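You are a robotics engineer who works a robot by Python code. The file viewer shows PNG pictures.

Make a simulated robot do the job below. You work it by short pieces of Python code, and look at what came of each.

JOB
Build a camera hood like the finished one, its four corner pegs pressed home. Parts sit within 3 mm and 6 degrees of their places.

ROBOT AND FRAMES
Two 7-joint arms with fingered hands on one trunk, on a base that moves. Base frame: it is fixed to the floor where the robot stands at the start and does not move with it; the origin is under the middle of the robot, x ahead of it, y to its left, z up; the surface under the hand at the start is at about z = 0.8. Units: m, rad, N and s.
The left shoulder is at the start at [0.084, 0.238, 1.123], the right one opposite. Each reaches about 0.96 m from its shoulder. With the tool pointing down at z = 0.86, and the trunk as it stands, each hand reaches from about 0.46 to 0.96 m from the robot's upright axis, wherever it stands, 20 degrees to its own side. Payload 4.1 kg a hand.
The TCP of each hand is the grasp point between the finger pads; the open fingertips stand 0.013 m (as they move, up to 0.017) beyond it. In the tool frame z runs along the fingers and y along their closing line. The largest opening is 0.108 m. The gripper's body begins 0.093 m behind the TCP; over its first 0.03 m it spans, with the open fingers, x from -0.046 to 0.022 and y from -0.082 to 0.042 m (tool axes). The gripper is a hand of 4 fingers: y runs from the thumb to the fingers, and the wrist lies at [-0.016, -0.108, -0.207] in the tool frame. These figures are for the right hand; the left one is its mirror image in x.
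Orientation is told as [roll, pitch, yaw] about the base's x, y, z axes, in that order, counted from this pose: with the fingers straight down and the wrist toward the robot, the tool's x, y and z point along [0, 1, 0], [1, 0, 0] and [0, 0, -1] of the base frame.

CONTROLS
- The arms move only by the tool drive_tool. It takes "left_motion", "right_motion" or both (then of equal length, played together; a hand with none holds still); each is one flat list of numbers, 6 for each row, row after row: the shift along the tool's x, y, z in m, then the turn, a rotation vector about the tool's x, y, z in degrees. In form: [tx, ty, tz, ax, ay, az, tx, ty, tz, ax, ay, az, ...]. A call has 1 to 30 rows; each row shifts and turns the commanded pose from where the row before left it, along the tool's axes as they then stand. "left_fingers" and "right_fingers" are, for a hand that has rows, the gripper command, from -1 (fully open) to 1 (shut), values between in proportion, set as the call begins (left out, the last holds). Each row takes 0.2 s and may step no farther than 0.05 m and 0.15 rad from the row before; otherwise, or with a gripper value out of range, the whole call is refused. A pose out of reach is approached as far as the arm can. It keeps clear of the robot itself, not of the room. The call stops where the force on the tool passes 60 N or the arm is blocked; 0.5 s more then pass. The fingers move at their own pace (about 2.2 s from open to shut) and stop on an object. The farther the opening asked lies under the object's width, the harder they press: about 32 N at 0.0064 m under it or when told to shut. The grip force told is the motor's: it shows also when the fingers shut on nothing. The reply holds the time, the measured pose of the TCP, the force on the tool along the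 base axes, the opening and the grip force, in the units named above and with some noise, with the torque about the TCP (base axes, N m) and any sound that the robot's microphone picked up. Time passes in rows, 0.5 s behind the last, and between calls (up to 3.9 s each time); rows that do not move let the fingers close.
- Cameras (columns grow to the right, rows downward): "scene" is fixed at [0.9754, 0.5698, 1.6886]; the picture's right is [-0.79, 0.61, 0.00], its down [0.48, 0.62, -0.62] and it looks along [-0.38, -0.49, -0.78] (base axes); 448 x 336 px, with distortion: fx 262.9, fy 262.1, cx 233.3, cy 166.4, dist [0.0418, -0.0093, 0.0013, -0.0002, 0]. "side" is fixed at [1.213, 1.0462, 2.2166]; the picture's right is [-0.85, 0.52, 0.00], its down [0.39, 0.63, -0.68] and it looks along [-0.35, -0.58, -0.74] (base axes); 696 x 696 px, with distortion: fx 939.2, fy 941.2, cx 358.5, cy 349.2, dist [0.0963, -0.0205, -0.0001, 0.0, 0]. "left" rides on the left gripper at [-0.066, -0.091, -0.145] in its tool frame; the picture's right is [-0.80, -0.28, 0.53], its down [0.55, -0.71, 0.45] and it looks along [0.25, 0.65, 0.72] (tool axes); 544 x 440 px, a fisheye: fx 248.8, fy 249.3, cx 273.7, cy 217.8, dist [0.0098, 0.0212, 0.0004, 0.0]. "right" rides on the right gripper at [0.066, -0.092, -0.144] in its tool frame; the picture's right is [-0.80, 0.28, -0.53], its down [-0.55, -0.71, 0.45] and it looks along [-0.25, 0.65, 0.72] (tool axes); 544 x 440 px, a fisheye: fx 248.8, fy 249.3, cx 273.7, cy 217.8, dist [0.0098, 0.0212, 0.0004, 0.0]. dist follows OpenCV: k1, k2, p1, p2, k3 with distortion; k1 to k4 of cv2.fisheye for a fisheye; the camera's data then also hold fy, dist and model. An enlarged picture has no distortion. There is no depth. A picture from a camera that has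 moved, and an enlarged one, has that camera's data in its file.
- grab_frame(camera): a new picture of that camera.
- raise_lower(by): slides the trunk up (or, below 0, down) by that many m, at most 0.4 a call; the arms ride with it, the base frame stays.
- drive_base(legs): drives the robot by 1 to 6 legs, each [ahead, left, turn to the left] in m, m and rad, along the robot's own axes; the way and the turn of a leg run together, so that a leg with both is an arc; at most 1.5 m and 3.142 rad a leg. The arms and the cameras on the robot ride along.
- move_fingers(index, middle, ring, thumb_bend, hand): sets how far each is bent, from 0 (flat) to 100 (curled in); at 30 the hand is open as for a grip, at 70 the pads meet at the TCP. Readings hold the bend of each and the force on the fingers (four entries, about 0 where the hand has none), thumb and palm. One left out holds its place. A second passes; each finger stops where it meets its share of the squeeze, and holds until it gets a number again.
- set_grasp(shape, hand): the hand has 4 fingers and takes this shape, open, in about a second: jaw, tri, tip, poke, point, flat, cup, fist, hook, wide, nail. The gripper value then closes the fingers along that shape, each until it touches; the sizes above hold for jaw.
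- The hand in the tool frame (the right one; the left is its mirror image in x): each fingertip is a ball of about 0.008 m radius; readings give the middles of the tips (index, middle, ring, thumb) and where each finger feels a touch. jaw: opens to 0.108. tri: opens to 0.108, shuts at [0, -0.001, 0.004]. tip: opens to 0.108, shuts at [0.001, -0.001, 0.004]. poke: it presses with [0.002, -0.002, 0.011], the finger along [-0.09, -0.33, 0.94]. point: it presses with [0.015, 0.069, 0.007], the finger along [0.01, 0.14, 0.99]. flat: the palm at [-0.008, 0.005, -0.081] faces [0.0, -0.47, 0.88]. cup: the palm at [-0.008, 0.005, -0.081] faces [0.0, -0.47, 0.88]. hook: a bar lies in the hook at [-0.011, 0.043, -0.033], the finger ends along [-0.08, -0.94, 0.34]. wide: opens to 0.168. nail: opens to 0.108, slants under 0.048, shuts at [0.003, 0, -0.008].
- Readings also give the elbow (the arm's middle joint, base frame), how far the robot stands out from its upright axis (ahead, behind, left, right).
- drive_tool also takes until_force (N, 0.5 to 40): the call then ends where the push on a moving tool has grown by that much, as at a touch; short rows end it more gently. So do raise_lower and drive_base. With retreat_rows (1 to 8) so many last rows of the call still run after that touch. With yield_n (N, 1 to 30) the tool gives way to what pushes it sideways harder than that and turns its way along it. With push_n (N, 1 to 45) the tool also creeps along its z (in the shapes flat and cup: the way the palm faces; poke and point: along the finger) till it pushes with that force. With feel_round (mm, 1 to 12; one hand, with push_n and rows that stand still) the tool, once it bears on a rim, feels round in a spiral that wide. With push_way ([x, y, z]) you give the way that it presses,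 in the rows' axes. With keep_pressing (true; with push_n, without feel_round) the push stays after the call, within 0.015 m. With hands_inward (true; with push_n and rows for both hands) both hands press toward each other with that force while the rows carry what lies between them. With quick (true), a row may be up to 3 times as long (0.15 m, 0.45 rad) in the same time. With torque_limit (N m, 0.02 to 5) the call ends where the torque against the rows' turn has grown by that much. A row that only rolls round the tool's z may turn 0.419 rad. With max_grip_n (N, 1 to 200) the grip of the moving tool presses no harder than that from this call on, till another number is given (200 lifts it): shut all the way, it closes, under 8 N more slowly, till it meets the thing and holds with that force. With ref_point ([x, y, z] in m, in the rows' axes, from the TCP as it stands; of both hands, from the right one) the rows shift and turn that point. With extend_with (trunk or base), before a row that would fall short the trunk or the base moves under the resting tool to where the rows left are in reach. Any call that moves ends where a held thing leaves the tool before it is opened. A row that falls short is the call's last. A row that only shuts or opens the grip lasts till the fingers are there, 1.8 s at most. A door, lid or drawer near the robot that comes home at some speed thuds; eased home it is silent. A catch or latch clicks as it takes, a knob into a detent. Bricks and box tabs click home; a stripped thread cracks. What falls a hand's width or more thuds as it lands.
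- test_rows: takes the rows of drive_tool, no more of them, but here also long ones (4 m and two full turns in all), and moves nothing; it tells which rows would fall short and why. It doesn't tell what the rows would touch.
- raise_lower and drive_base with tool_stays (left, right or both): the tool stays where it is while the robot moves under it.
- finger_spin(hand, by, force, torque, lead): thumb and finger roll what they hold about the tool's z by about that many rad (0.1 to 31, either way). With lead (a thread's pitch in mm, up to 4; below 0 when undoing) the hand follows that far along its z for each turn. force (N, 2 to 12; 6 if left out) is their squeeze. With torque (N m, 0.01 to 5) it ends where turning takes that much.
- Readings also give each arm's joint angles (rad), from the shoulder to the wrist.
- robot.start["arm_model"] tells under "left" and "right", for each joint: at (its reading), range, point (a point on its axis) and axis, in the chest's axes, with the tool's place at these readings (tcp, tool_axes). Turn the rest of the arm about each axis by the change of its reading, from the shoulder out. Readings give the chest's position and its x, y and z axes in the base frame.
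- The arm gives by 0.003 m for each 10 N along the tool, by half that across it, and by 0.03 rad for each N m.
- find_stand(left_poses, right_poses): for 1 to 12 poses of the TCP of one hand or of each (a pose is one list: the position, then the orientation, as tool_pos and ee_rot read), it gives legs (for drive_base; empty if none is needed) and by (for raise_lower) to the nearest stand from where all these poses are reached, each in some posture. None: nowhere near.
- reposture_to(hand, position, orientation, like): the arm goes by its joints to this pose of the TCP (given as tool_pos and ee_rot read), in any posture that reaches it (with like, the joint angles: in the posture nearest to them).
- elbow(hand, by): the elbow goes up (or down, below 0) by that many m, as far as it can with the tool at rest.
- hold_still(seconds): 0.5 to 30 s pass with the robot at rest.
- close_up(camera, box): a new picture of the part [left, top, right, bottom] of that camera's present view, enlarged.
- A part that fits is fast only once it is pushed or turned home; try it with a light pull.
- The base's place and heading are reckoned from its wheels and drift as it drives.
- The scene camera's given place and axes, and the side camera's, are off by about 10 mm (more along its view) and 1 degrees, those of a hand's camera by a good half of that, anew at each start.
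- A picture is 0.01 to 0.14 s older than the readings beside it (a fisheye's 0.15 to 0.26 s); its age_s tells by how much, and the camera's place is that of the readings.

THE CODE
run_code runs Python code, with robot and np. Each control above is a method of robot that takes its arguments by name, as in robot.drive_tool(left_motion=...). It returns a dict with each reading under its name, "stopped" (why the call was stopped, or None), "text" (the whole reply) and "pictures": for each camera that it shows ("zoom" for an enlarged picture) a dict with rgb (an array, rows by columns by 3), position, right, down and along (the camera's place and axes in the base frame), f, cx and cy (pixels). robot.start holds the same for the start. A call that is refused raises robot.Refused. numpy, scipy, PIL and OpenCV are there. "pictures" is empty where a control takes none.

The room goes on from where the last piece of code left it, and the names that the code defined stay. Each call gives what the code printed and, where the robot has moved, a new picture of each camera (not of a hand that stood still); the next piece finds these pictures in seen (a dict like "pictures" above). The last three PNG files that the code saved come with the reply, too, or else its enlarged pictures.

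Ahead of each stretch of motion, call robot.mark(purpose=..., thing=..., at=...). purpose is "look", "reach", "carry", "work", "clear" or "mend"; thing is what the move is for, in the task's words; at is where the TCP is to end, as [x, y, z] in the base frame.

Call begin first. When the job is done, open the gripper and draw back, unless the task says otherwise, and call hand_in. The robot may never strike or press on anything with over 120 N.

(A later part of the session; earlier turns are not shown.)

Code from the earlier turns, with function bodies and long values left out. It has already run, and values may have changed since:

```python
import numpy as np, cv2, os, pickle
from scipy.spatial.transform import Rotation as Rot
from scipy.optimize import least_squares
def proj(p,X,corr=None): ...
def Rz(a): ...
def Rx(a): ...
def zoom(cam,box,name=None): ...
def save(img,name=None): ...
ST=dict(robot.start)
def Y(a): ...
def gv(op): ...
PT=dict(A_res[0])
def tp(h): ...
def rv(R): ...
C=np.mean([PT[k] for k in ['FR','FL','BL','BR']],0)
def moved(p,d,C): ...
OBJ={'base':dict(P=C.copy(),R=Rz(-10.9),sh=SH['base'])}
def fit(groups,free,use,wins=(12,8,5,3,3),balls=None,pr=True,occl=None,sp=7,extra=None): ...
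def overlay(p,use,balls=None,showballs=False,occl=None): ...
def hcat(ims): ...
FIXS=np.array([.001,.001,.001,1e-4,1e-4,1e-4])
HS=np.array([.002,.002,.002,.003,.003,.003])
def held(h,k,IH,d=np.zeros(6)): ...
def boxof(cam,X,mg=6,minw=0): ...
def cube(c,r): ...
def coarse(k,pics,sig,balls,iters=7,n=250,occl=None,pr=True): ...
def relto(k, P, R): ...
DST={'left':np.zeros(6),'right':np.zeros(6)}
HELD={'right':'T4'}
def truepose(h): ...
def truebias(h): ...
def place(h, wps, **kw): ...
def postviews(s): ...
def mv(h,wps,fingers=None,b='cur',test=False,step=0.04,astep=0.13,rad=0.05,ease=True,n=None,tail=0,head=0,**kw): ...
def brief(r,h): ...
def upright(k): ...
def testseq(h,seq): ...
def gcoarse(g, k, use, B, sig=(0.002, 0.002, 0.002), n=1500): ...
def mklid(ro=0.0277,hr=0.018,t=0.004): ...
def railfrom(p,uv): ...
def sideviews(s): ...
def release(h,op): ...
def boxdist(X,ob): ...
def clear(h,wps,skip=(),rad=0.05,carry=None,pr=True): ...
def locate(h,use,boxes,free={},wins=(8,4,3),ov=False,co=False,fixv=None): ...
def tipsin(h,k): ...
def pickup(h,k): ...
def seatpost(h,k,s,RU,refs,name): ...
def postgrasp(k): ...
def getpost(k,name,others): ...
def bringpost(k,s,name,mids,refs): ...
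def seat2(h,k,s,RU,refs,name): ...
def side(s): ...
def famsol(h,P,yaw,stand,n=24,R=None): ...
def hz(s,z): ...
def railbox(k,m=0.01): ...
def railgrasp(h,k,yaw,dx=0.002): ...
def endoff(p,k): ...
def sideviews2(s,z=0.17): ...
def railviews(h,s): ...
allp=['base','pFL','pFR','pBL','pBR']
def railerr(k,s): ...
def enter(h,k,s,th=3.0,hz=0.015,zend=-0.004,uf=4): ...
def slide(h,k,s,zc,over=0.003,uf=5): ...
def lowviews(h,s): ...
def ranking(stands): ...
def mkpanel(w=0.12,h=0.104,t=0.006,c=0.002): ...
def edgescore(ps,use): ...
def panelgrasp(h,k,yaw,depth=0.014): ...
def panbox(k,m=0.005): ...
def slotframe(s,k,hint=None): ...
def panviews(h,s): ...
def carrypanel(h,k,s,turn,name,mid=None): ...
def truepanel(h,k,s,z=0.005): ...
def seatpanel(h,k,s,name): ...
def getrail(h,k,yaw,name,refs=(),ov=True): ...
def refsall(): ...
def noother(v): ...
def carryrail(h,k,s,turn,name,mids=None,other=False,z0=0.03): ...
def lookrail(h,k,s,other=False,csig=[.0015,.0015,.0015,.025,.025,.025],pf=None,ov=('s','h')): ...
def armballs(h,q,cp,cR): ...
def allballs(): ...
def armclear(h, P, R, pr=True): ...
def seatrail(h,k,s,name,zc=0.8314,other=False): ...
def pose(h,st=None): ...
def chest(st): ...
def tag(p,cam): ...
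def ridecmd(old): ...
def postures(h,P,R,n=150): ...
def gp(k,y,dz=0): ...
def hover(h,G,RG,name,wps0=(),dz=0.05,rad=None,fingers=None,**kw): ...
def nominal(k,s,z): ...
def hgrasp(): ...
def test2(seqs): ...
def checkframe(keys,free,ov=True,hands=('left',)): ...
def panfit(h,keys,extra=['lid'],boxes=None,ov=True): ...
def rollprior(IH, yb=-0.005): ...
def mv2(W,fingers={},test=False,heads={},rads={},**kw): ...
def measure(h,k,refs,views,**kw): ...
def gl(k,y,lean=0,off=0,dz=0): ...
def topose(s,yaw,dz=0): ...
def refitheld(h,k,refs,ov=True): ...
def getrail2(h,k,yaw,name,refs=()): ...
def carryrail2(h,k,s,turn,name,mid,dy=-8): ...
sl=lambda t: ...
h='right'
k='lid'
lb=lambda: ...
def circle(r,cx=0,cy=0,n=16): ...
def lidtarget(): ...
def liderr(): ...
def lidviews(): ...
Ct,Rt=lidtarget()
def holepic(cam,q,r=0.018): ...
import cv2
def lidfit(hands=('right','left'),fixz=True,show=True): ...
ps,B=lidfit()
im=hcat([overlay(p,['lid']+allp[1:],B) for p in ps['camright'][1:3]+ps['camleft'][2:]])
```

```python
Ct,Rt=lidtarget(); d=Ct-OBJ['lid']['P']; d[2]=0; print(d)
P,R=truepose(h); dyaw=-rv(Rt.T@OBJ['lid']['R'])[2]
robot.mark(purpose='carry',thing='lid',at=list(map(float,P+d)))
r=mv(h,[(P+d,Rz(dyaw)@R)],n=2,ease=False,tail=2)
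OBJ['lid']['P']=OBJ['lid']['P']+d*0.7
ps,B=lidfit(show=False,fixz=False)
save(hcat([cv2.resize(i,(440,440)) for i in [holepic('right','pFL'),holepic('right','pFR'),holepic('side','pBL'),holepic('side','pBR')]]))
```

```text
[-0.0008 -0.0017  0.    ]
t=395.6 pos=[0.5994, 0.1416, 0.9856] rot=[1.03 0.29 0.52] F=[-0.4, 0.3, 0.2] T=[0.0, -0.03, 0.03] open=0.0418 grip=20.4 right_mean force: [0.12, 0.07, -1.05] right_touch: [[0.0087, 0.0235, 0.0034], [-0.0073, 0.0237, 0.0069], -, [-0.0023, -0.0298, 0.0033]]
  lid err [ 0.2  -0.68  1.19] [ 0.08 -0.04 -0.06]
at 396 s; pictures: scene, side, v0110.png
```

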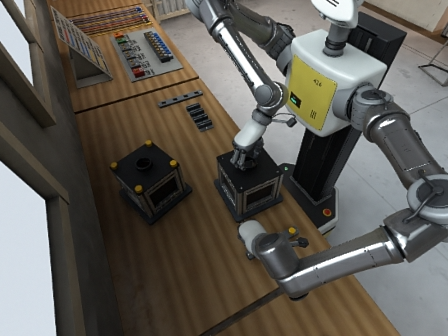

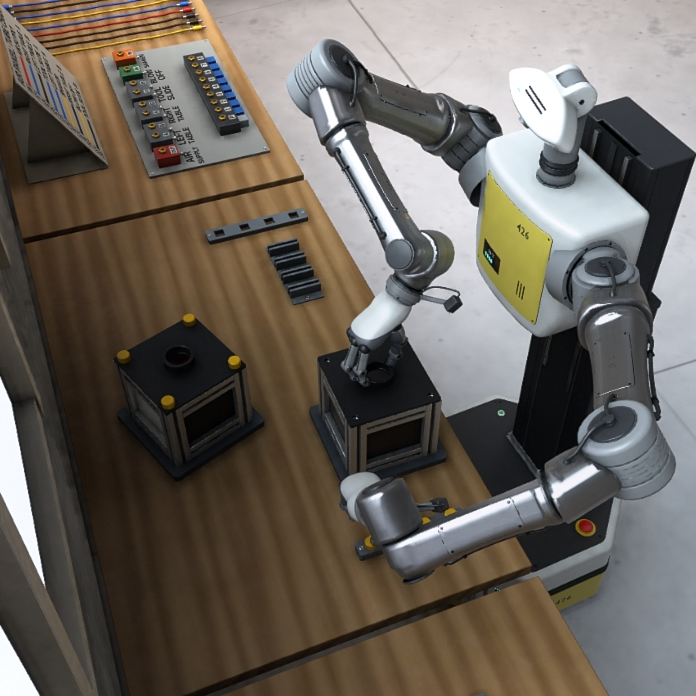

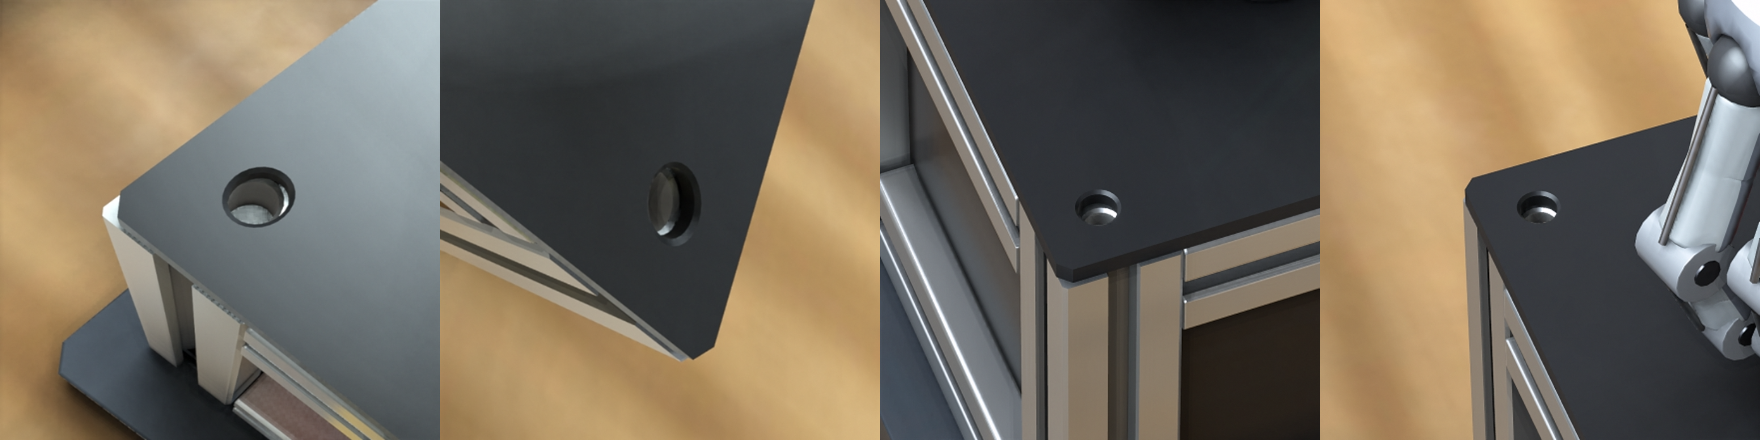

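```python
PARK=(np.array([0.60,-0.10,1.02]),Y(20))
robot.mark(purpose='clear',thing='lid',at=list(map(float,PARK[0])))
assert release(h,0.072)
HELD.pop(h)
ps,B=lidfit(show=False,fixz=False)
# where would the right camera see the lid from?
def camat(h,P,R):
    m=np.array([1 if h=='right' else -1,1,1]); return P+R@(np.array([0.066,-0.092,-0.144])*m), R@(np.array([-0.25,0.65,0.72])*m)
for y in [0,20,40,55]:
    P=np.array([0.58,-0.12,0.99]); c,a=camat('right',P,Y(y)); v=np.array([0.598,0.144,0.97])-c; print(y,np.round(c,3),np.round(np.degrees(np.arccos(a@v/np.linalg.norm(v)/np.linalg.norm(a))),1),end=' ')
    testseq('right',[(truepose(h)[0]+[0,0,0.05],truepose(h)[1]),(P,Y(y))])
```

```text
t=397.1 pos=[0.5986, 0.1425, 0.9858] rot=[0.97 0.34 0.63] F=[0.4, 0.5, 0.2] T=[0.0, 0.02, 0.0] open=0.0722 grip=0.1 right_mean force: [0.33, -0.18, 0.03]
  released True [0.0, 0.0, 0.0, 0.1, 0.1, 0.1]
  lid err [-0.34 -1.01  1.34] [ 0.04 -0.04 -0.22]
0 [ 0.488 -0.054  1.134] 60.0 every row is in reach
20 [ 0.471 -0.089  1.134] 49.4 every row is in reach
40 [ 0.467 -0.129  1.134] 39.5 every row is in reach
55 [ 0.473 -0.158  1.134] 32.8 right hand would fall short: row 2 (row 2: joint 7 at its end (1 is at the shoulder); short by 0.024 m and 0.087 rad; another posture of the arm reaches the last pose; with extend_with the robot looks for a place from which the rows are in reach)
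at 397 s; pictures: scene, right, side, 2572_zoom.png, 2574_zoom.png, 2576_zoom.png
```

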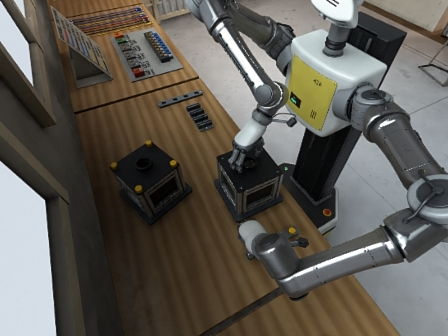

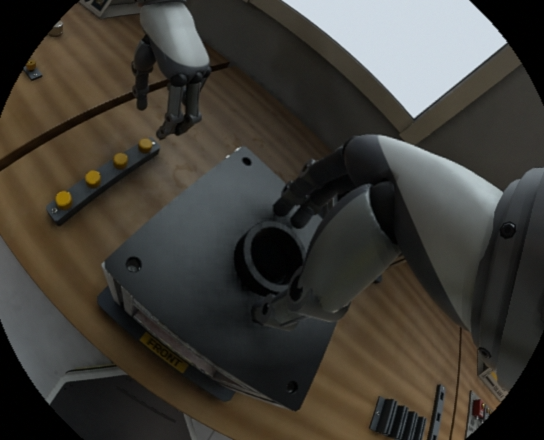

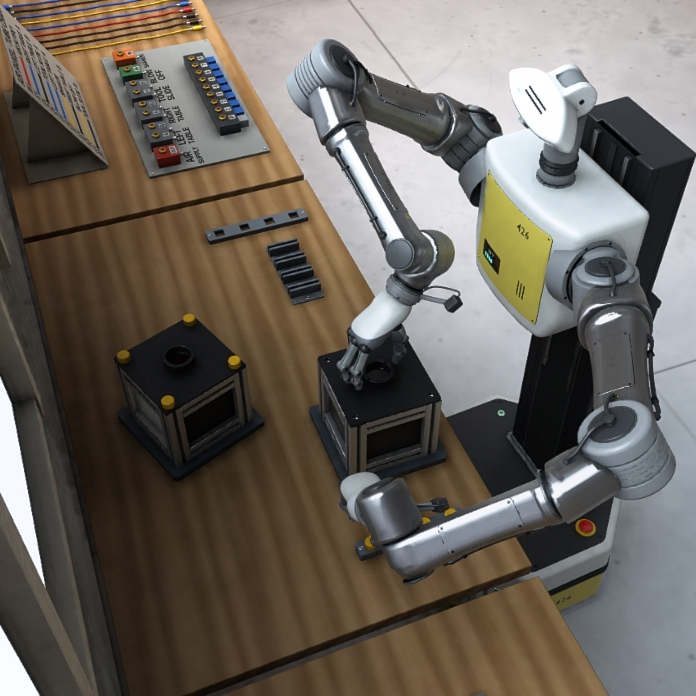

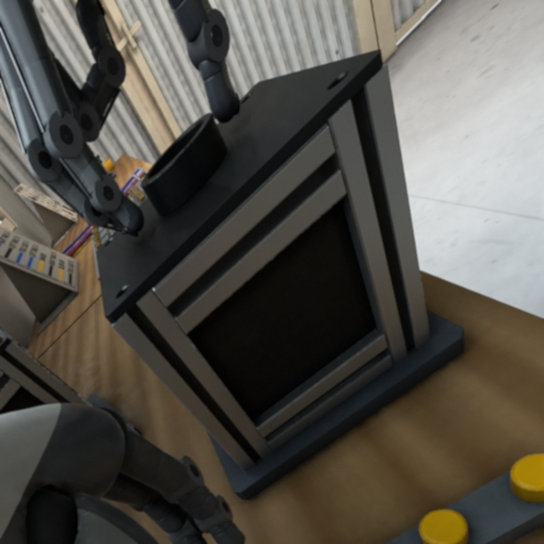

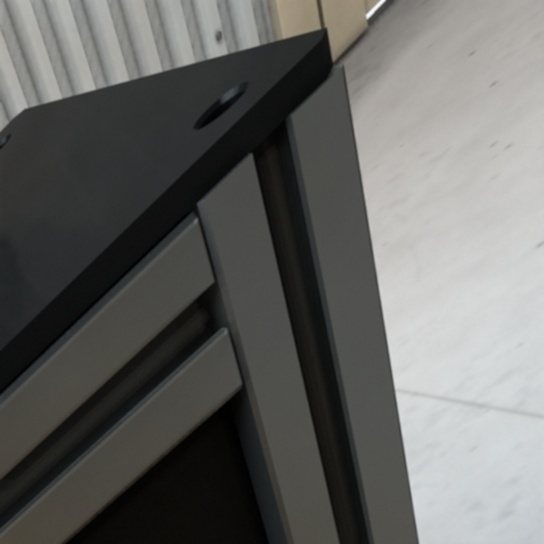

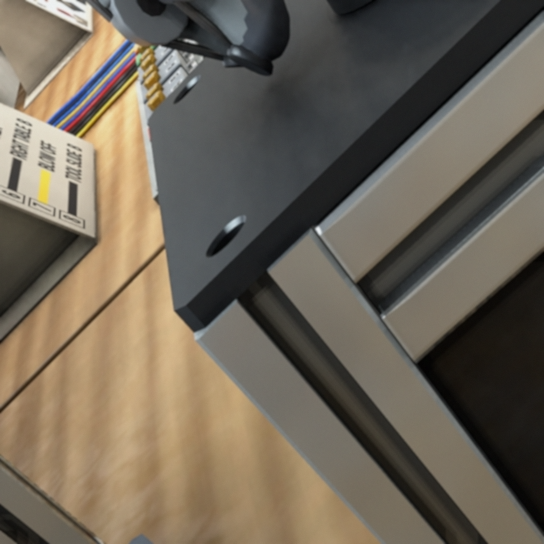

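```python
P,R=truepose('right'); PARK=(np.array([0.58,-0.12,0.94]),Y(35))
wps=[(P+[0,0,0.045],R),(np.array([0.585,-0.03,1.025]),Y(20)),PARK]; rad=[0.02,0.06]
c=clear('right',wps,rad=rad); assert c>0 and mv('right',wps,rad=rad,test=True)
robot.mark(purpose='clear',thing='lid',at=list(map(float,PARK[0])))
mv('right',wps,rad=rad)
ims=[zoom('left',boxof('left',cube(PT['P4']+[0,0,-.008],0.02)))['rgb'],zoom('left',boxof('left',cube(PT['P1']+[0,0,-.008],0.02)))['rgb'],zoom('right',boxof('right',cube(PT['M2']+[0,0,-.008],0.025)))['rgb']]
save(hcat(ims))
```

```text
clearance lid:3(@0/0) up_back:19(@0/42) up_front:23(@0/0) up_left:37(@0/24)
10 rows: every row is in reach
t=399.6 pos=[0.5755, -0.1212, 0.939] rot=[-0.17 -0.34 35.41] F=[0.1, 0.1, -0.9] T=[0.01, -0.03, 0.01] open=0.0721 grip=0.1
at 400 s; pictures: scene, right, side, v0111.png
```

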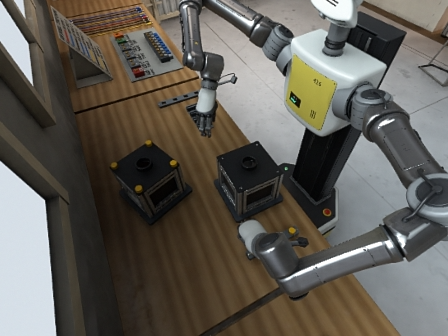

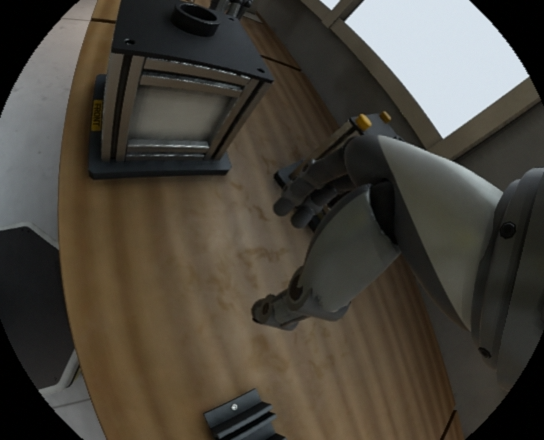

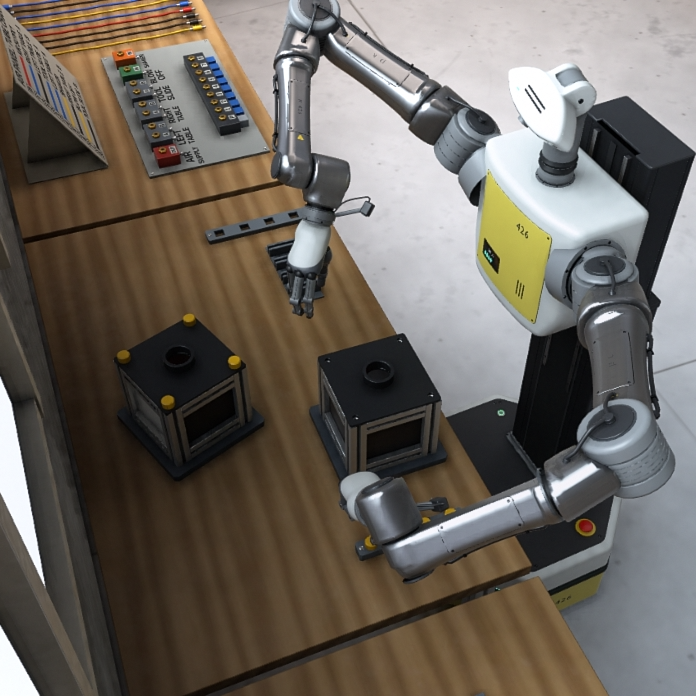

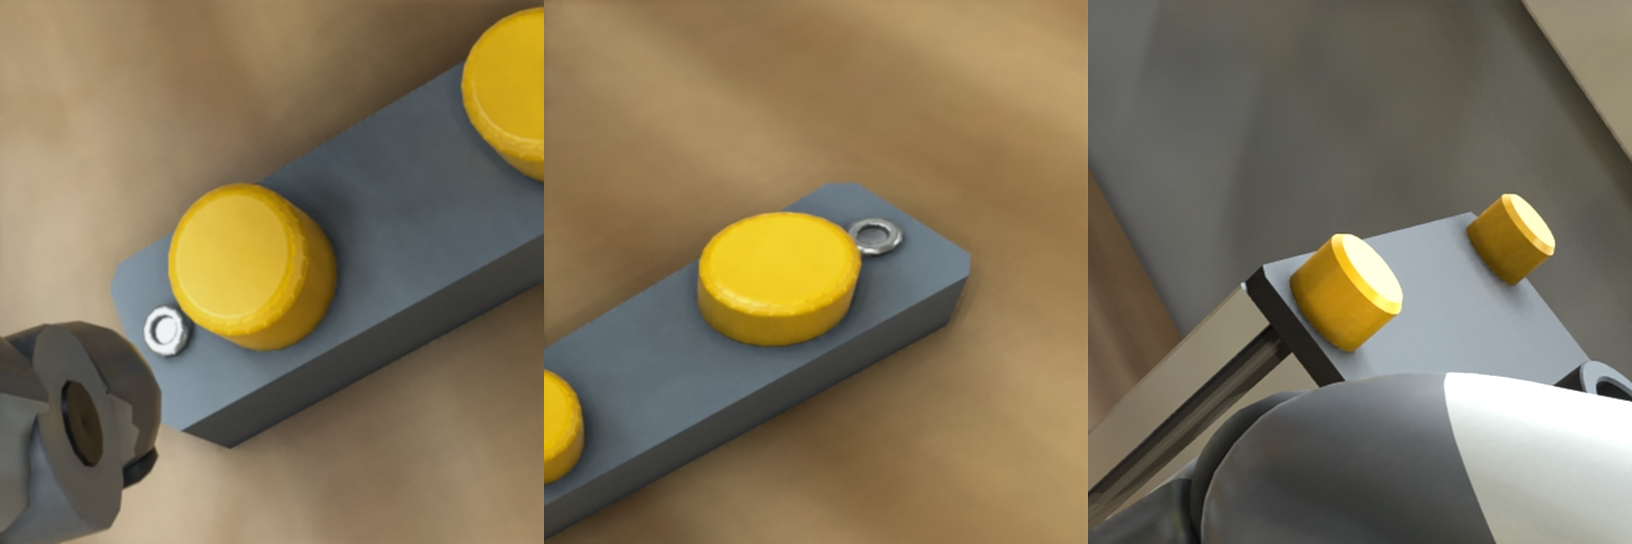

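```python
from scipy.spatial import ConvexHull
def ymask(rgb):
    a=cv2.GaussianBlur(rgb.astype(np.float32),(0,0),0.8); r,g,b=a[...,0],a[...,1],a[...,2]
    sat=(r-b)/(r+12); return ((sat>0.70)&(g/(r+1)>0.52)&(r>45)).astype(np.uint8),sat
def ycont(p,X):
    m,sat=ymask(p['rgb']); n,lab=cv2.connectedComponents(cv2.morphologyEx(m,cv2.MORPH_OPEN,np.ones((3,3),np.uint8))); u=proj(p,np.array([X]))[0]
    best=None
    for i in range(1,n):
        ys,xs=np.nonzero(lab==i)
        if len(xs)<60: continue
        d=np.hypot(xs-u[0],ys-u[1]).min()
        if best is None or d<best[0]: best=(d,i)
    if best is None: return np.zeros((0,2))
    c=max(cv2.findContours((lab==best[1]).astype(np.uint8),cv2.RETR_EXTERNAL,cv2.CHAIN_APPROX_NONE)[0],key=len)[:,0].astype(float)
    H_,W_=m.shape; c=c[(c[:,0]>1)&(c[:,1]>1)&(c[:,0]<W_-2)&(c[:,1]<H_-2)]
    return c[::max(1,len(c)//90)]
AN=np.linspace(0,2*np.pi,48,endpoint=False); CI=np.c_[np.cos(AN),np.sin(AN),0*AN]
def headpts(R_,H,c=0.0015): return np.vstack([CI*R_,CI*R_+[0,0,H-c],CI*(R_-c)+[0,0,H]])
def hulld(p,X,U):
    V=proj(p,X); e=ConvexHull(V).equations; return (U@e[:,:2].T+e[:,2]).max(1)+0.5
# calibrate on the holder's pegs
OBJ['pegbar']['P']=OBJ['pegbar']['P']
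locate('left',['base','pFL','pBL','lo_left','up_left'],[cube(OBJ['base']['P']+[0,0.07,0.07],[.1,.04,.09])])
pl=lambda X: moved(zoom('left',boxof('left',cube(X,0.02))),DST['left'],tp('left')[0])
dat=[]
for i in range(1,5):
    X=PT['P%d'%i]-[0,0,0.006]; p=pl(X); dat.append((i,p,ycont(p,X)))
X=PT['P4']-[0,0,0.006]; p=zoom('side',boxof('side',cube(X,0.02),minw=60)); sidepic=p; dat.append((4,p,ycont(p,X)))
def f(x):
    out=[(x[2]-0.817)/0.002]
    for i,p,U in dat: out+=list(hulld(p,headpts(x[0],x[1])+[x[1+2*i],x[2+2*i],x[2]],U))
    return np.array(out)
x0=np.r_[0.011,0.012,0.817,np.concatenate([PT['P%d'%i][:2] for i in range(1,5)])]
s_=least_squares(f,x0,x_scale=1e-3,diff_step=1e-5,loss='cauchy',f_scale=1.5); x=s_.x; print(np.round(x,4),np.median(np.abs(s_.fun)))
ims=[]
for i,p,U in [dat[0],dat[3],dat[4]]:
    im=p['rgb'].copy()
    for u in U: cv2.circle(im,(int(u[0]),int(u[1])),1,(255,0,0),-1)
    for u in proj(p,headpts(x[0],x[1])+[x[1+2*i],x[2+2*i],x[2]]): cv2.circle(im,(int(u[0]),int(u[1])),1,(0,0,255),-1)
    ims.append(im)
save(hcat(ims))
```

```text
[0.0108 0.0125 0.8179 0.5911 0.3715 0.6406 0.3623 0.6902 0.3532 0.7397 0.344 ] 0.6742006233891686
at 400 s; pictures: v0112.png
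```

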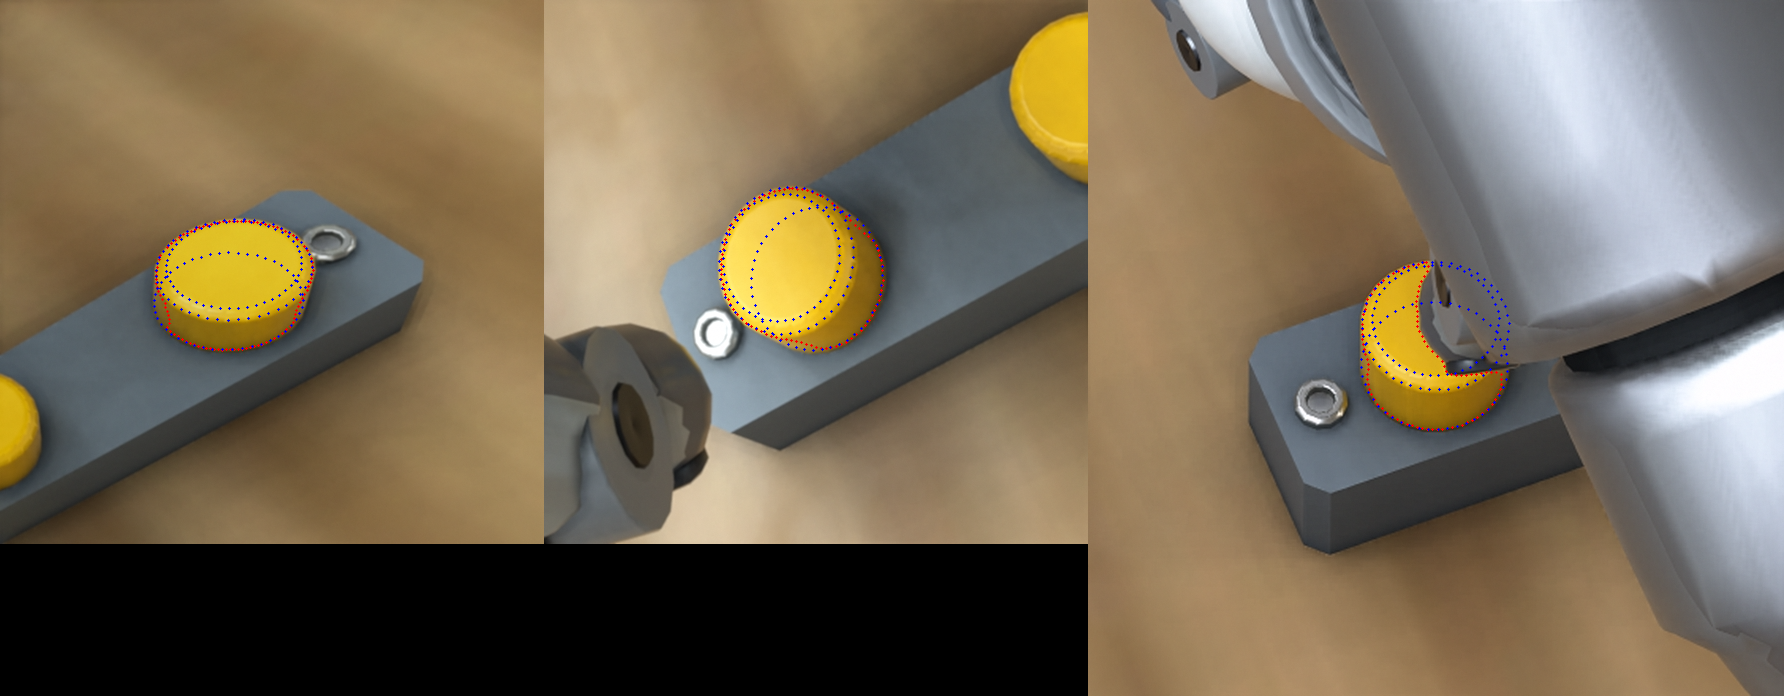

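```python
PEG={i:np.array([x[1+2*i],x[2+2*i],0.8179]) for i in range(1,5)}
PEG[1][:2]=(PEG[1][:2]+PT['P1'][:2])/2; PEG[2][:2]=(PEG[2][:2]+PT['P2'][:2])/2
HR,HH=0.0109,0.0122
def pegsil(pics,P0,R0=np.eye(3),sig=(.002,.002,.001,.02,.02),pts=None,ov=False):
    pts=headpts(HR,HH) if pts is None else pts; sig=np.array(sig)
    dat=[(p,ycont(p,P0+R0@[0,0,0.006])) for p in pics]; piv=np.array([0,0,0.009])
    def st(z):
        d=z*sig; R=Rot.from_rotvec([d[3],d[4],0]).as_matrix()@R0; return P0+R0@piv+d[:3]-R@piv,R
    def f(z,c):
        P,R=st(z); out=[z]
        for p,U in dat:
            if len(U):
                r=hulld(p,P+pts@R.T,U); cc=np.where(r>0,2*c,c); out.append(0.4*cc*np.sign(r)*np.sqrt(np.log1p((r/cc)**2)))
        return np.concatenate(out)
    z=np.zeros(5)
    for c in (8,3,1.2): z=least_squares(f,z,args=(c,),diff_step=None,max_nfev=25).x
    P,R=st(z)
    if ov:
        ims=[]
        for p,U in dat:
            im=p['rgb'].copy()
            for u in U: cv2.circle(im,(int(u[0]),int(u[1])),1,(255,0,0),-1)
            for u in proj(p,P+pts@R.T): cv2.circle(im,(int(u[0]),int(u[1])),1,(0,0,255),-1)
            ims.append(im)
        save(hcat(ims))
    return P,R
def hpic(hh,X,r=0.02): return moved(zoom(hh,boxof(hh,cube(X,r))),DST[hh],tp(hh)[0])
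h='left'; RG=Y(-101); PO=np.array([0.0003,-0.0008,0])
G=PEG[4]+[0,0,0.0137]-RG@PO
wps=[(G+[0,0,0.022],RG),(G,RG)]; assert mv(h,wps,step=0.016,rad=0.008,test=True)
robot.mark(purpose='reach',thing='corner peg',at=list(map(float,G)))
r=mv(h,wps,step=0.016,rad=0.008,fingers=gv(0.032))
locate('left',['base','pFL','pBL','lo_left','up_left'],[cube(OBJ['base']['P']+[0,0.07,0.05],[.1,.04,.06])])
print(np.round(DST[h][:3]*1000,1),'off',np.round((G-truepose(h)[0])*1000,1),ST['left_fingertips'])
X=PEG[4]+[0,0,.006]; Pp,Rp=pegsil([hpic(h,X)],PEG[4],sig=(.002,.002,.0005,1e-4,1e-4),ov=True); print(Pp-PEG[4])
```

```text
5 rows: every row is in reach
t=400.9 pos=[0.7397, 0.343, 0.8319] rot=[   0.11    0.17 -100.84] F=[0.0, -0.6, 0.4] T=[0.0, -0.02, -0.01] open=0.0318 grip=0.0
[-1.8 -0.3 -2.2] off [-0.5 -0.2  1.9] [[-0.0087, 0.0229, 0.0036], [0.0102, 0.023, 0.0031], [0.0271, -0.0088, -0.0602], [0.0019, -0.0239, 0.004]]
[-0.0011  0.0022 -0.0006]
at 401 s; pictures: scene, left, side, v0113.png
```

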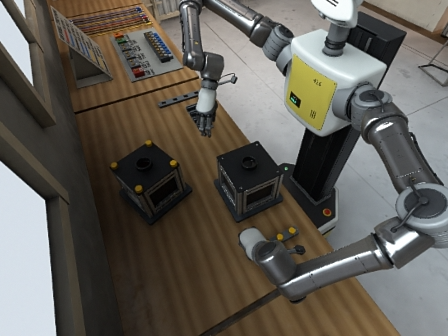

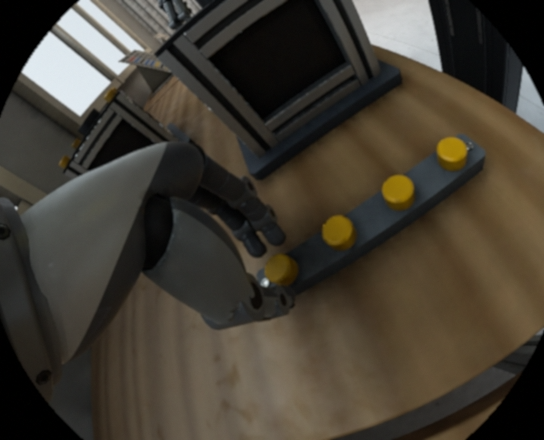

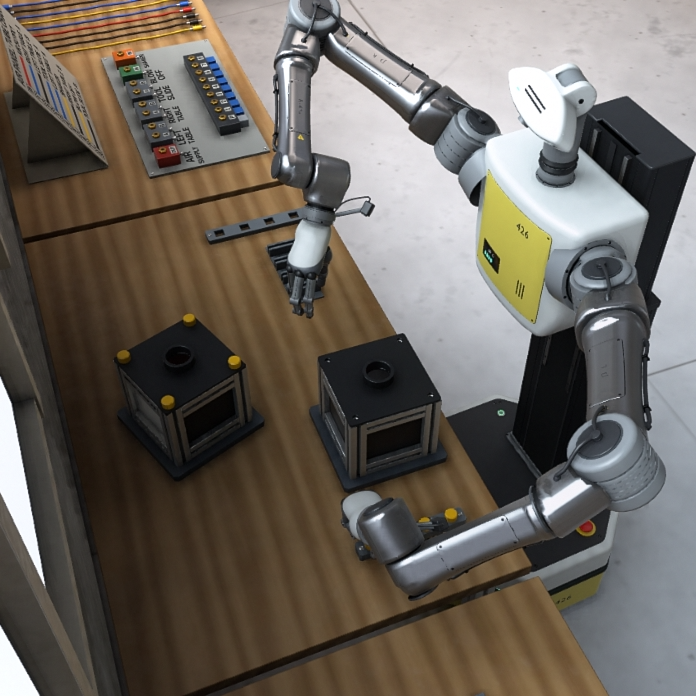

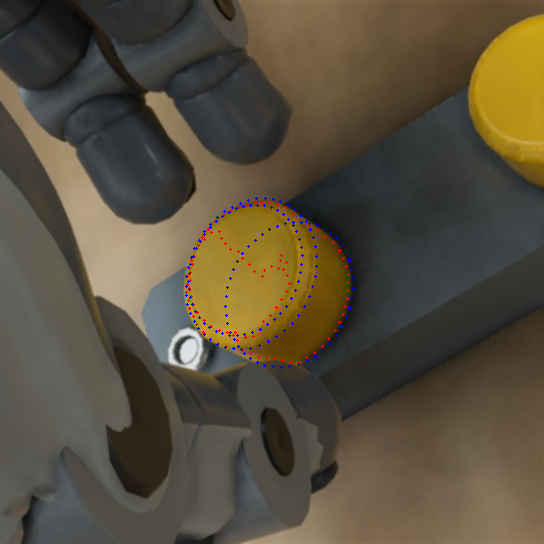

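```python
def ymask(rgb):
    a=cv2.GaussianBlur(rgb.astype(np.float32),(0,0),0.8); r,g,b=a[...,0],a[...,1],a[...,2]
    sat=(r-b)/(r+12); return ((sat>0.62)&(g/(r+1)>0.52)&(r>40)).astype(np.uint8),sat
def pegstation(h,ids,ov=False):
    c=tp(h)[0]; ps=[zoom(h,boxof(h,cube(PEG[i]+[0,0,.006],0.02))) for i in ids]; U=[ycont(moved(p,DST[h],c),PEG[i]+[0,0,.006]) for p,i in zip(ps,ids)]
    d0=np.array([-.001,-.001,-.0005,0,0,0]); sig=np.array([.002,.002,.0015,.003,.003,.003]); pts=headpts(HR,HH)
    def f(z,cc):
        out=[z]
        for p,i,u in zip(ps,ids,U):
            r=hulld(moved(p,d0+z*sig,c),PEG[i]+pts,u); out.append(0.3*cc*np.sign(r)*np.sqrt(np.log1p((r/cc)**2)))
        return np.concatenate(out)
    z=np.zeros(6)
    for cc in (8,3,1.2): s_=least_squares(f,z,args=(cc,),max_nfev=25); z=s_.x
    DST[h]=d0+z*sig; sd=np.sqrt(np.diag(np.linalg.inv(s_.jac.T@s_.jac)))*sig
    print('  station',np.round(DST[h][:3]*1000,1),np.round(np.degrees(DST[h][3:]),2),'sd',np.round(sd[:3]*1000,2))
    if ov:
        ims=[]
        for p,i,u in list(zip(ps,ids,U))[:3]:
            im=p['rgb'].copy()
            for a in u: cv2.circle(im,(int(a[0]),int(a[1])),1,(255,0,0),-1)
            for a in proj(moved(p,DST[h],c),PEG[i]+pts): cv2.circle(im,(int(a[0]),int(a[1])),1,(0,0,255),-1)
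            ims.append(im)
        save(hcat(ims))
pegstation(h,[4,3,1,2],ov=True); print('off',np.round((G-truepose(h)[0])*1000,1), truepose(h)[0], tp(h)[0])
```

```text
station [-1.9 -0.3  1.3] [ 0.02 -0.02 -0.01] sd [0.07 0.14 0.2 ]
off [-0.3 -0.2 -1.6] [0.7396 0.3434 0.8332] [0.7415 0.3437 0.8319]
at 401 s; pictures: v0114.png
```

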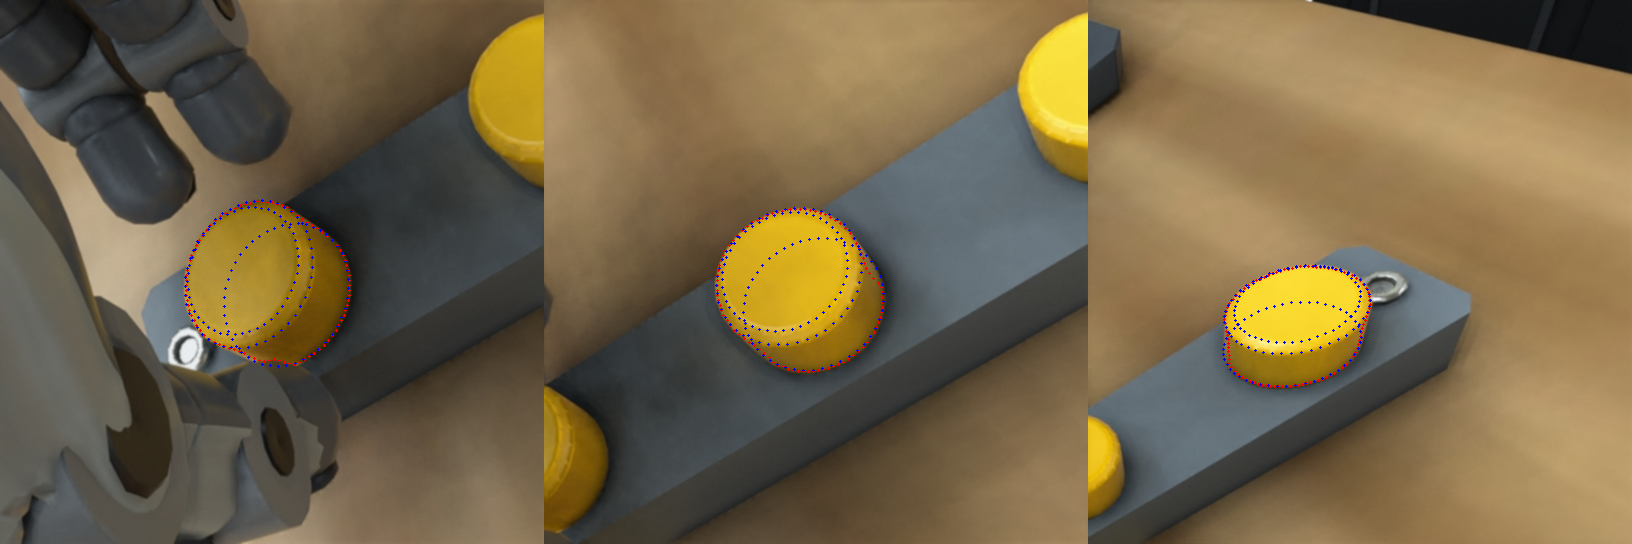

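```python
P,R=truepose(h)
r=mv(h,[(G+[0,0,0.0002],RG)],n=1,ease=False,tail=4,fingers=1,max_grip_n=22)
print(ST['left_fingertips'],ST['left_finger forces'])
pegstation(h,[3,1,2]); P,R=truepose(h); print('tcp over underside',np.round((P-PEG[4])*1000,1))
Pp,Rp=pegsil([hpic(h,PEG[4]+[0,0,.006])],PEG[4],sig=(.001,.001,.0005,.03,.03),ov=True); print(Pp-PEG[4],rv(Rp))
```

```text
t=402.4 pos=[0.7392, 0.3436, 0.8283] rot=[   0.23    0.17 -100.84] F=[-0.2, -0.2, 0.8] T=[-0.01, 0.03, -0.02] open=0.0173 grip=21.9 left_mean force: [-0.25, 0.18, 0.64] left_touch: [[-0.0057, 0.0098, 0.0035], [0.0073, 0.0068, 0.0052], -, [-0.0006, -0.0116, 0.0025]]
[[-0.0084, 0.0149, 0.0039], [0.0101, 0.0125, 0.0035], [0.0269, -0.007, -0.0602], [-0.0005, -0.0166, 0.003]] [2.7, 3.1, 0.0, 0.0, 5.5, 0.1]
  station [-1.5 -2.1  0.4] [ 0.01 -0.03 -0.2 ] sd [0.09 0.24 0.35]
tcp over underside [-0.2 -1.8 10.8]
[0.0001 0.0007 0.0001] [-1.4071 -0.8001  0.    ]
at 402 s; pictures: scene, left, side, v0115.png
```

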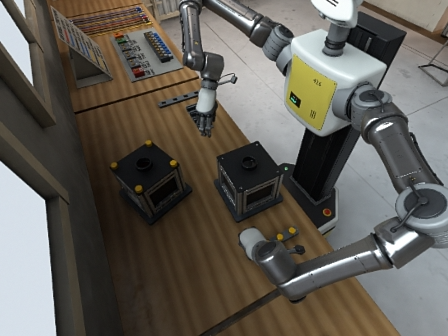

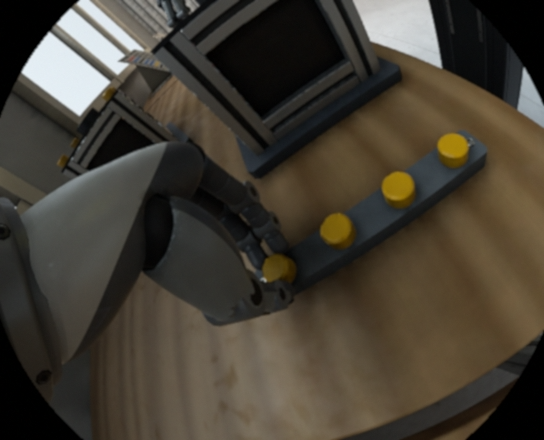

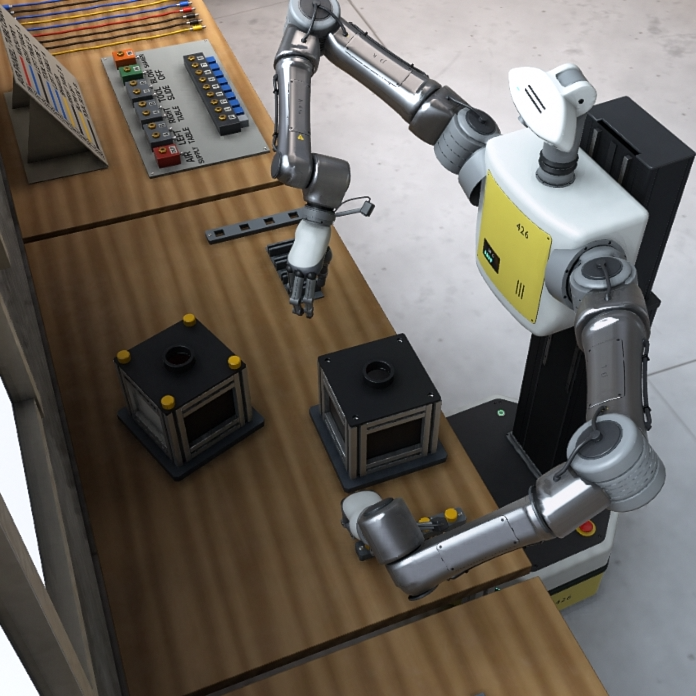

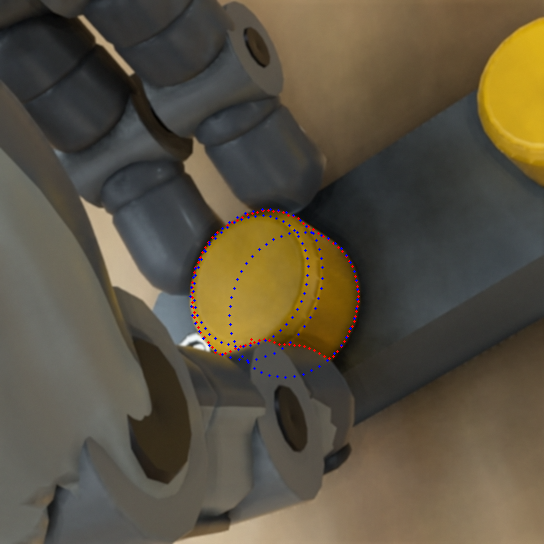

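```python
P,R=truepose(h); IHP=(R.T@(Pp-P),R.T@Rp); print(IHP[0])
def holepos(q):
    sx,sy={'pFL':(-1,1),'pFR':(-1,-1),'pBL':(1,1),'pBR':(1,-1)}[q]
    hl=OBJ['lid']['P']+OBJ['lid']['R']@np.array([sx*.07,sy*.07,0]); bo=OBJ[q]['P']+OBJ[q]['R'][:,2]*0.149
    return hl,bo
q='pFR'; hl,bo=holepos(q); print(hl,bo)
T=np.r_[(hl[:2]+bo[:2])/2,0.9705+0.016+0.012]; Ph=T-Y(-101)@IHP[0]
wps=[(P+[0,0,0.16],R),(np.array([0.63,0.22,1.045]),Y(-101)),(Ph+[0,0,0.03],Y(-101)),(Ph,Y(-101))]; rad=[0.06,0.06,0.02]
clear(h,wps,rad=rad); armclear(h,Ph-[0,0,0.028],Y(-101)); assert mv(h,wps+[(Ph-[0,0,0.03],Y(-101))],rad=rad+[0.001],test=True)
robot.mark(purpose='carry',thing='corner peg',at=list(map(float,Ph)))
r=mv(h,[(P+[0,0,0.024],R)],step=0.008,ease=False); print(ST['left_finger forces'],ST['left_fingertips'])
X=truepose(h)[0]+[0,0,-0.012]
save(hcat([hpic(h,X,0.025)['rgb'],zoom('scene',boxof('scene',cube(X,0.04),minw=60))['rgb']]))
```

```text
[-0.0002 -0.0025  0.0107]
[0.5154 0.0881 0.9706] [0.5155 0.088  0.9655]
  clearance pegbar:-3(@0/24) table:24(@0/24) lid:26(@51/24) pFR:31(@51/24)
  arm clearance [('lid', 110), ('up_front', 131)] q [ 2.06  1.12 -2.05  2.28 -0.81  0.42  2.42]
16 rows: every row is in reach
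t=403.5 pos=[0.7389, 0.344, 0.8543] rot=[   0.06    0.   -101.3 ] F=[-0.4, 0.5, -0.2] T=[0.01, 0.02, 0.02] open=0.0141 grip=21.8 left_touch: [[-0.007, 0.01, 0.0044], [0.0056, 0.0083, 0.0042], -, [-0.0012, -0.0096, 0.0025]]
[10.3, 9.7, 0.0, 0.0, 19.7, 0.0] [[-0.01, 0.0138, 0.0041], [0.0091, 0.0116, 0.0037], [0.0274, -0.006, -0.0697], [0.0005, -0.016, 0.002]]
at 403 s; pictures: scene, left, side, v0116.png
```

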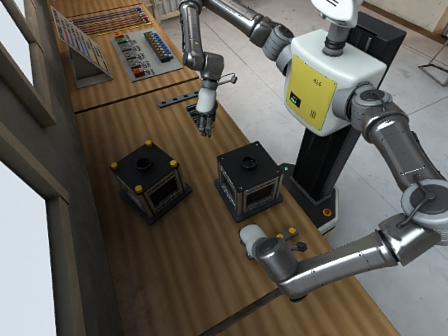

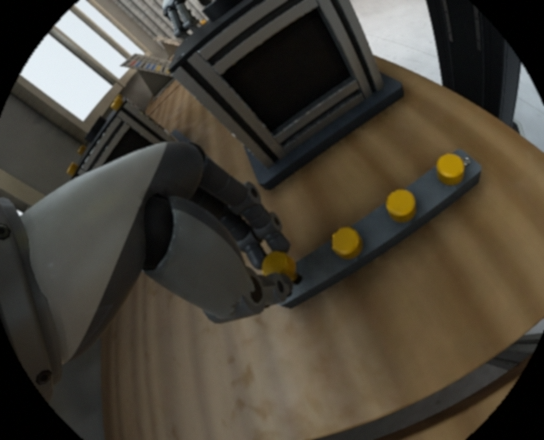

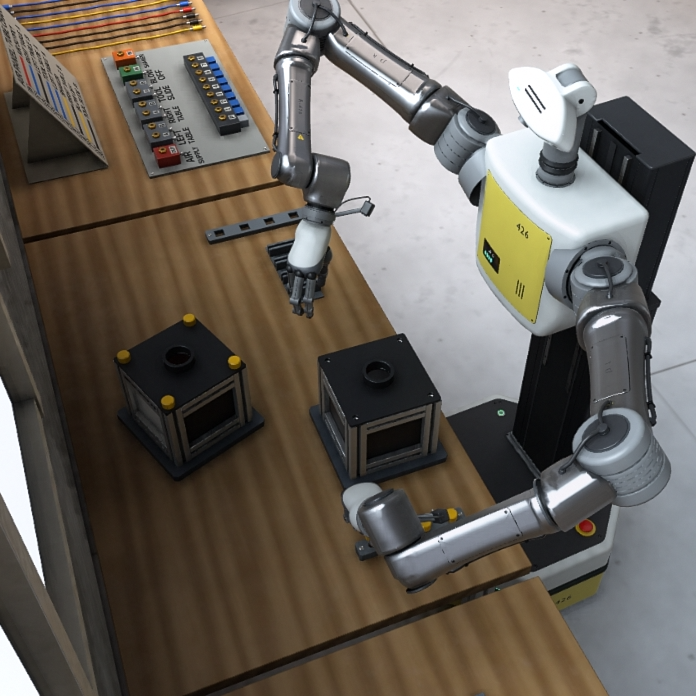

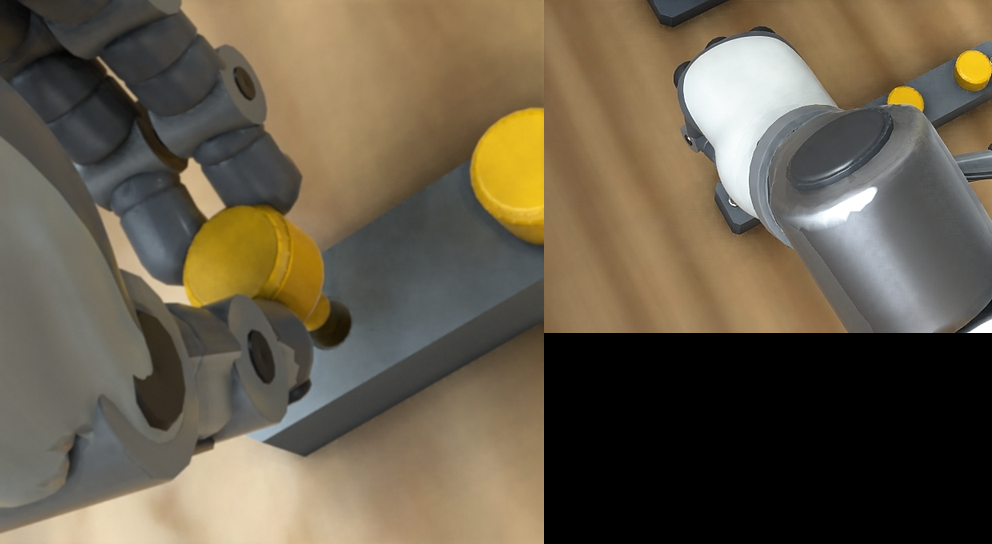

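```python
P,R=truepose(h)
p=moved(zoom(h,boxof(h,cube(P+[0,0,-0.008],0.014))),DST[h],tp(h)[0])
P1,R1=pegsil([p],P+R@IHP[0],Rx(10),sig=(.002,.002,.002,.25,.25),ov=False)
print(R.T@(P1-P),rv(R1))
im=p['rgb'].copy()
for u in proj(p,P1+np.vstack([headpts(HR,HH),CI*0.004-[0,0,0.014]])@R1.T): cv2.circle(im,(int(u[0]),int(u[1])),1,(0,0,255),-1)
save(hcat([p['rgb'],im]))
```

```text
[-0.0009 -0.0008  0.0096] [-3.2976 -4.5428  0.3974]
at 403 s; pictures: v0117.png
```

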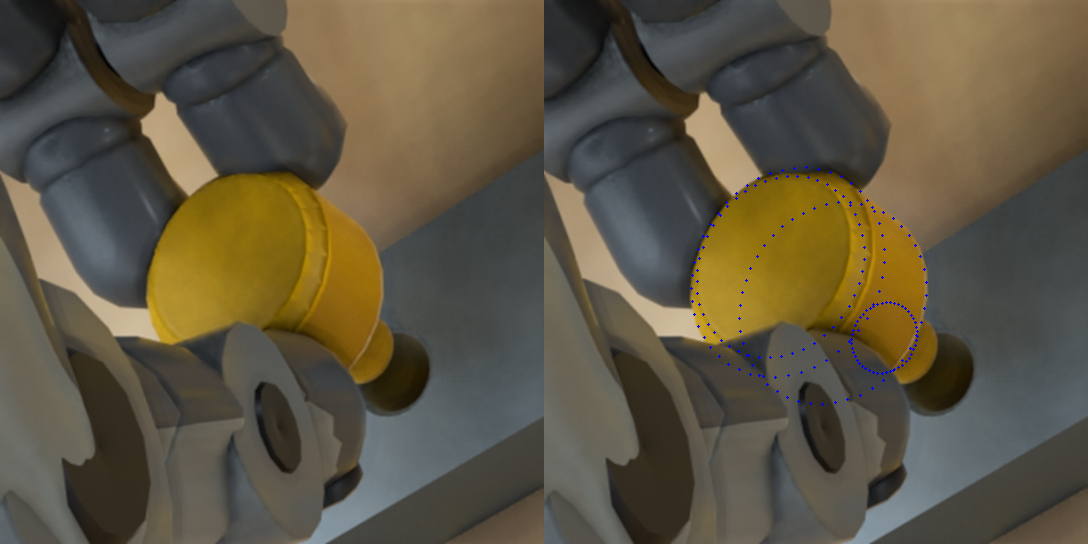

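```python
wps[0]=(np.r_[P[:2],0.99],R)
r=mv(h,wps,rad=rad); assert not r['stopped']; print(ST['left_finger forces'],ST['left_fingertips'])
DST['left']=np.array([-.0015,-.001,0,0,0,0]); DST['right']=np.array([0,-.001,0,0,0,0])
X=truepose(h)[0]+[0,0,-0.022]
save(hcat([hpic('left',X,0.02)['rgb'],hpic('right',X,0.025)['rgb'],zoom('side',boxof('side',cube(X,0.03),minw=60))['rgb']]))
```

```text
t=406.8 pos=[0.5147, 0.0864, 1.0066] rot=[  -0.46   -0.11 -100.73] F=[0.0, 0.8, -0.7] T=[0.01, 0.02, 0.0] open=0.0137 grip=22.1 left_touch: [[-0.0075, 0.0102, 0.0043], [0.0056, 0.0078, 0.005], -, [-0.0008, -0.0103, 0.0026]]
[10.3, 10.4, 0.0, 0.0, 19.0, 0.0] [[-0.01, 0.0138, 0.0041], [0.0091, 0.0116, 0.0037], [0.027, -0.0044, -0.0714], [-0.0002, -0.0162, 0.0032]]
at 407 s; pictures: scene, left, side, v0118.png
```

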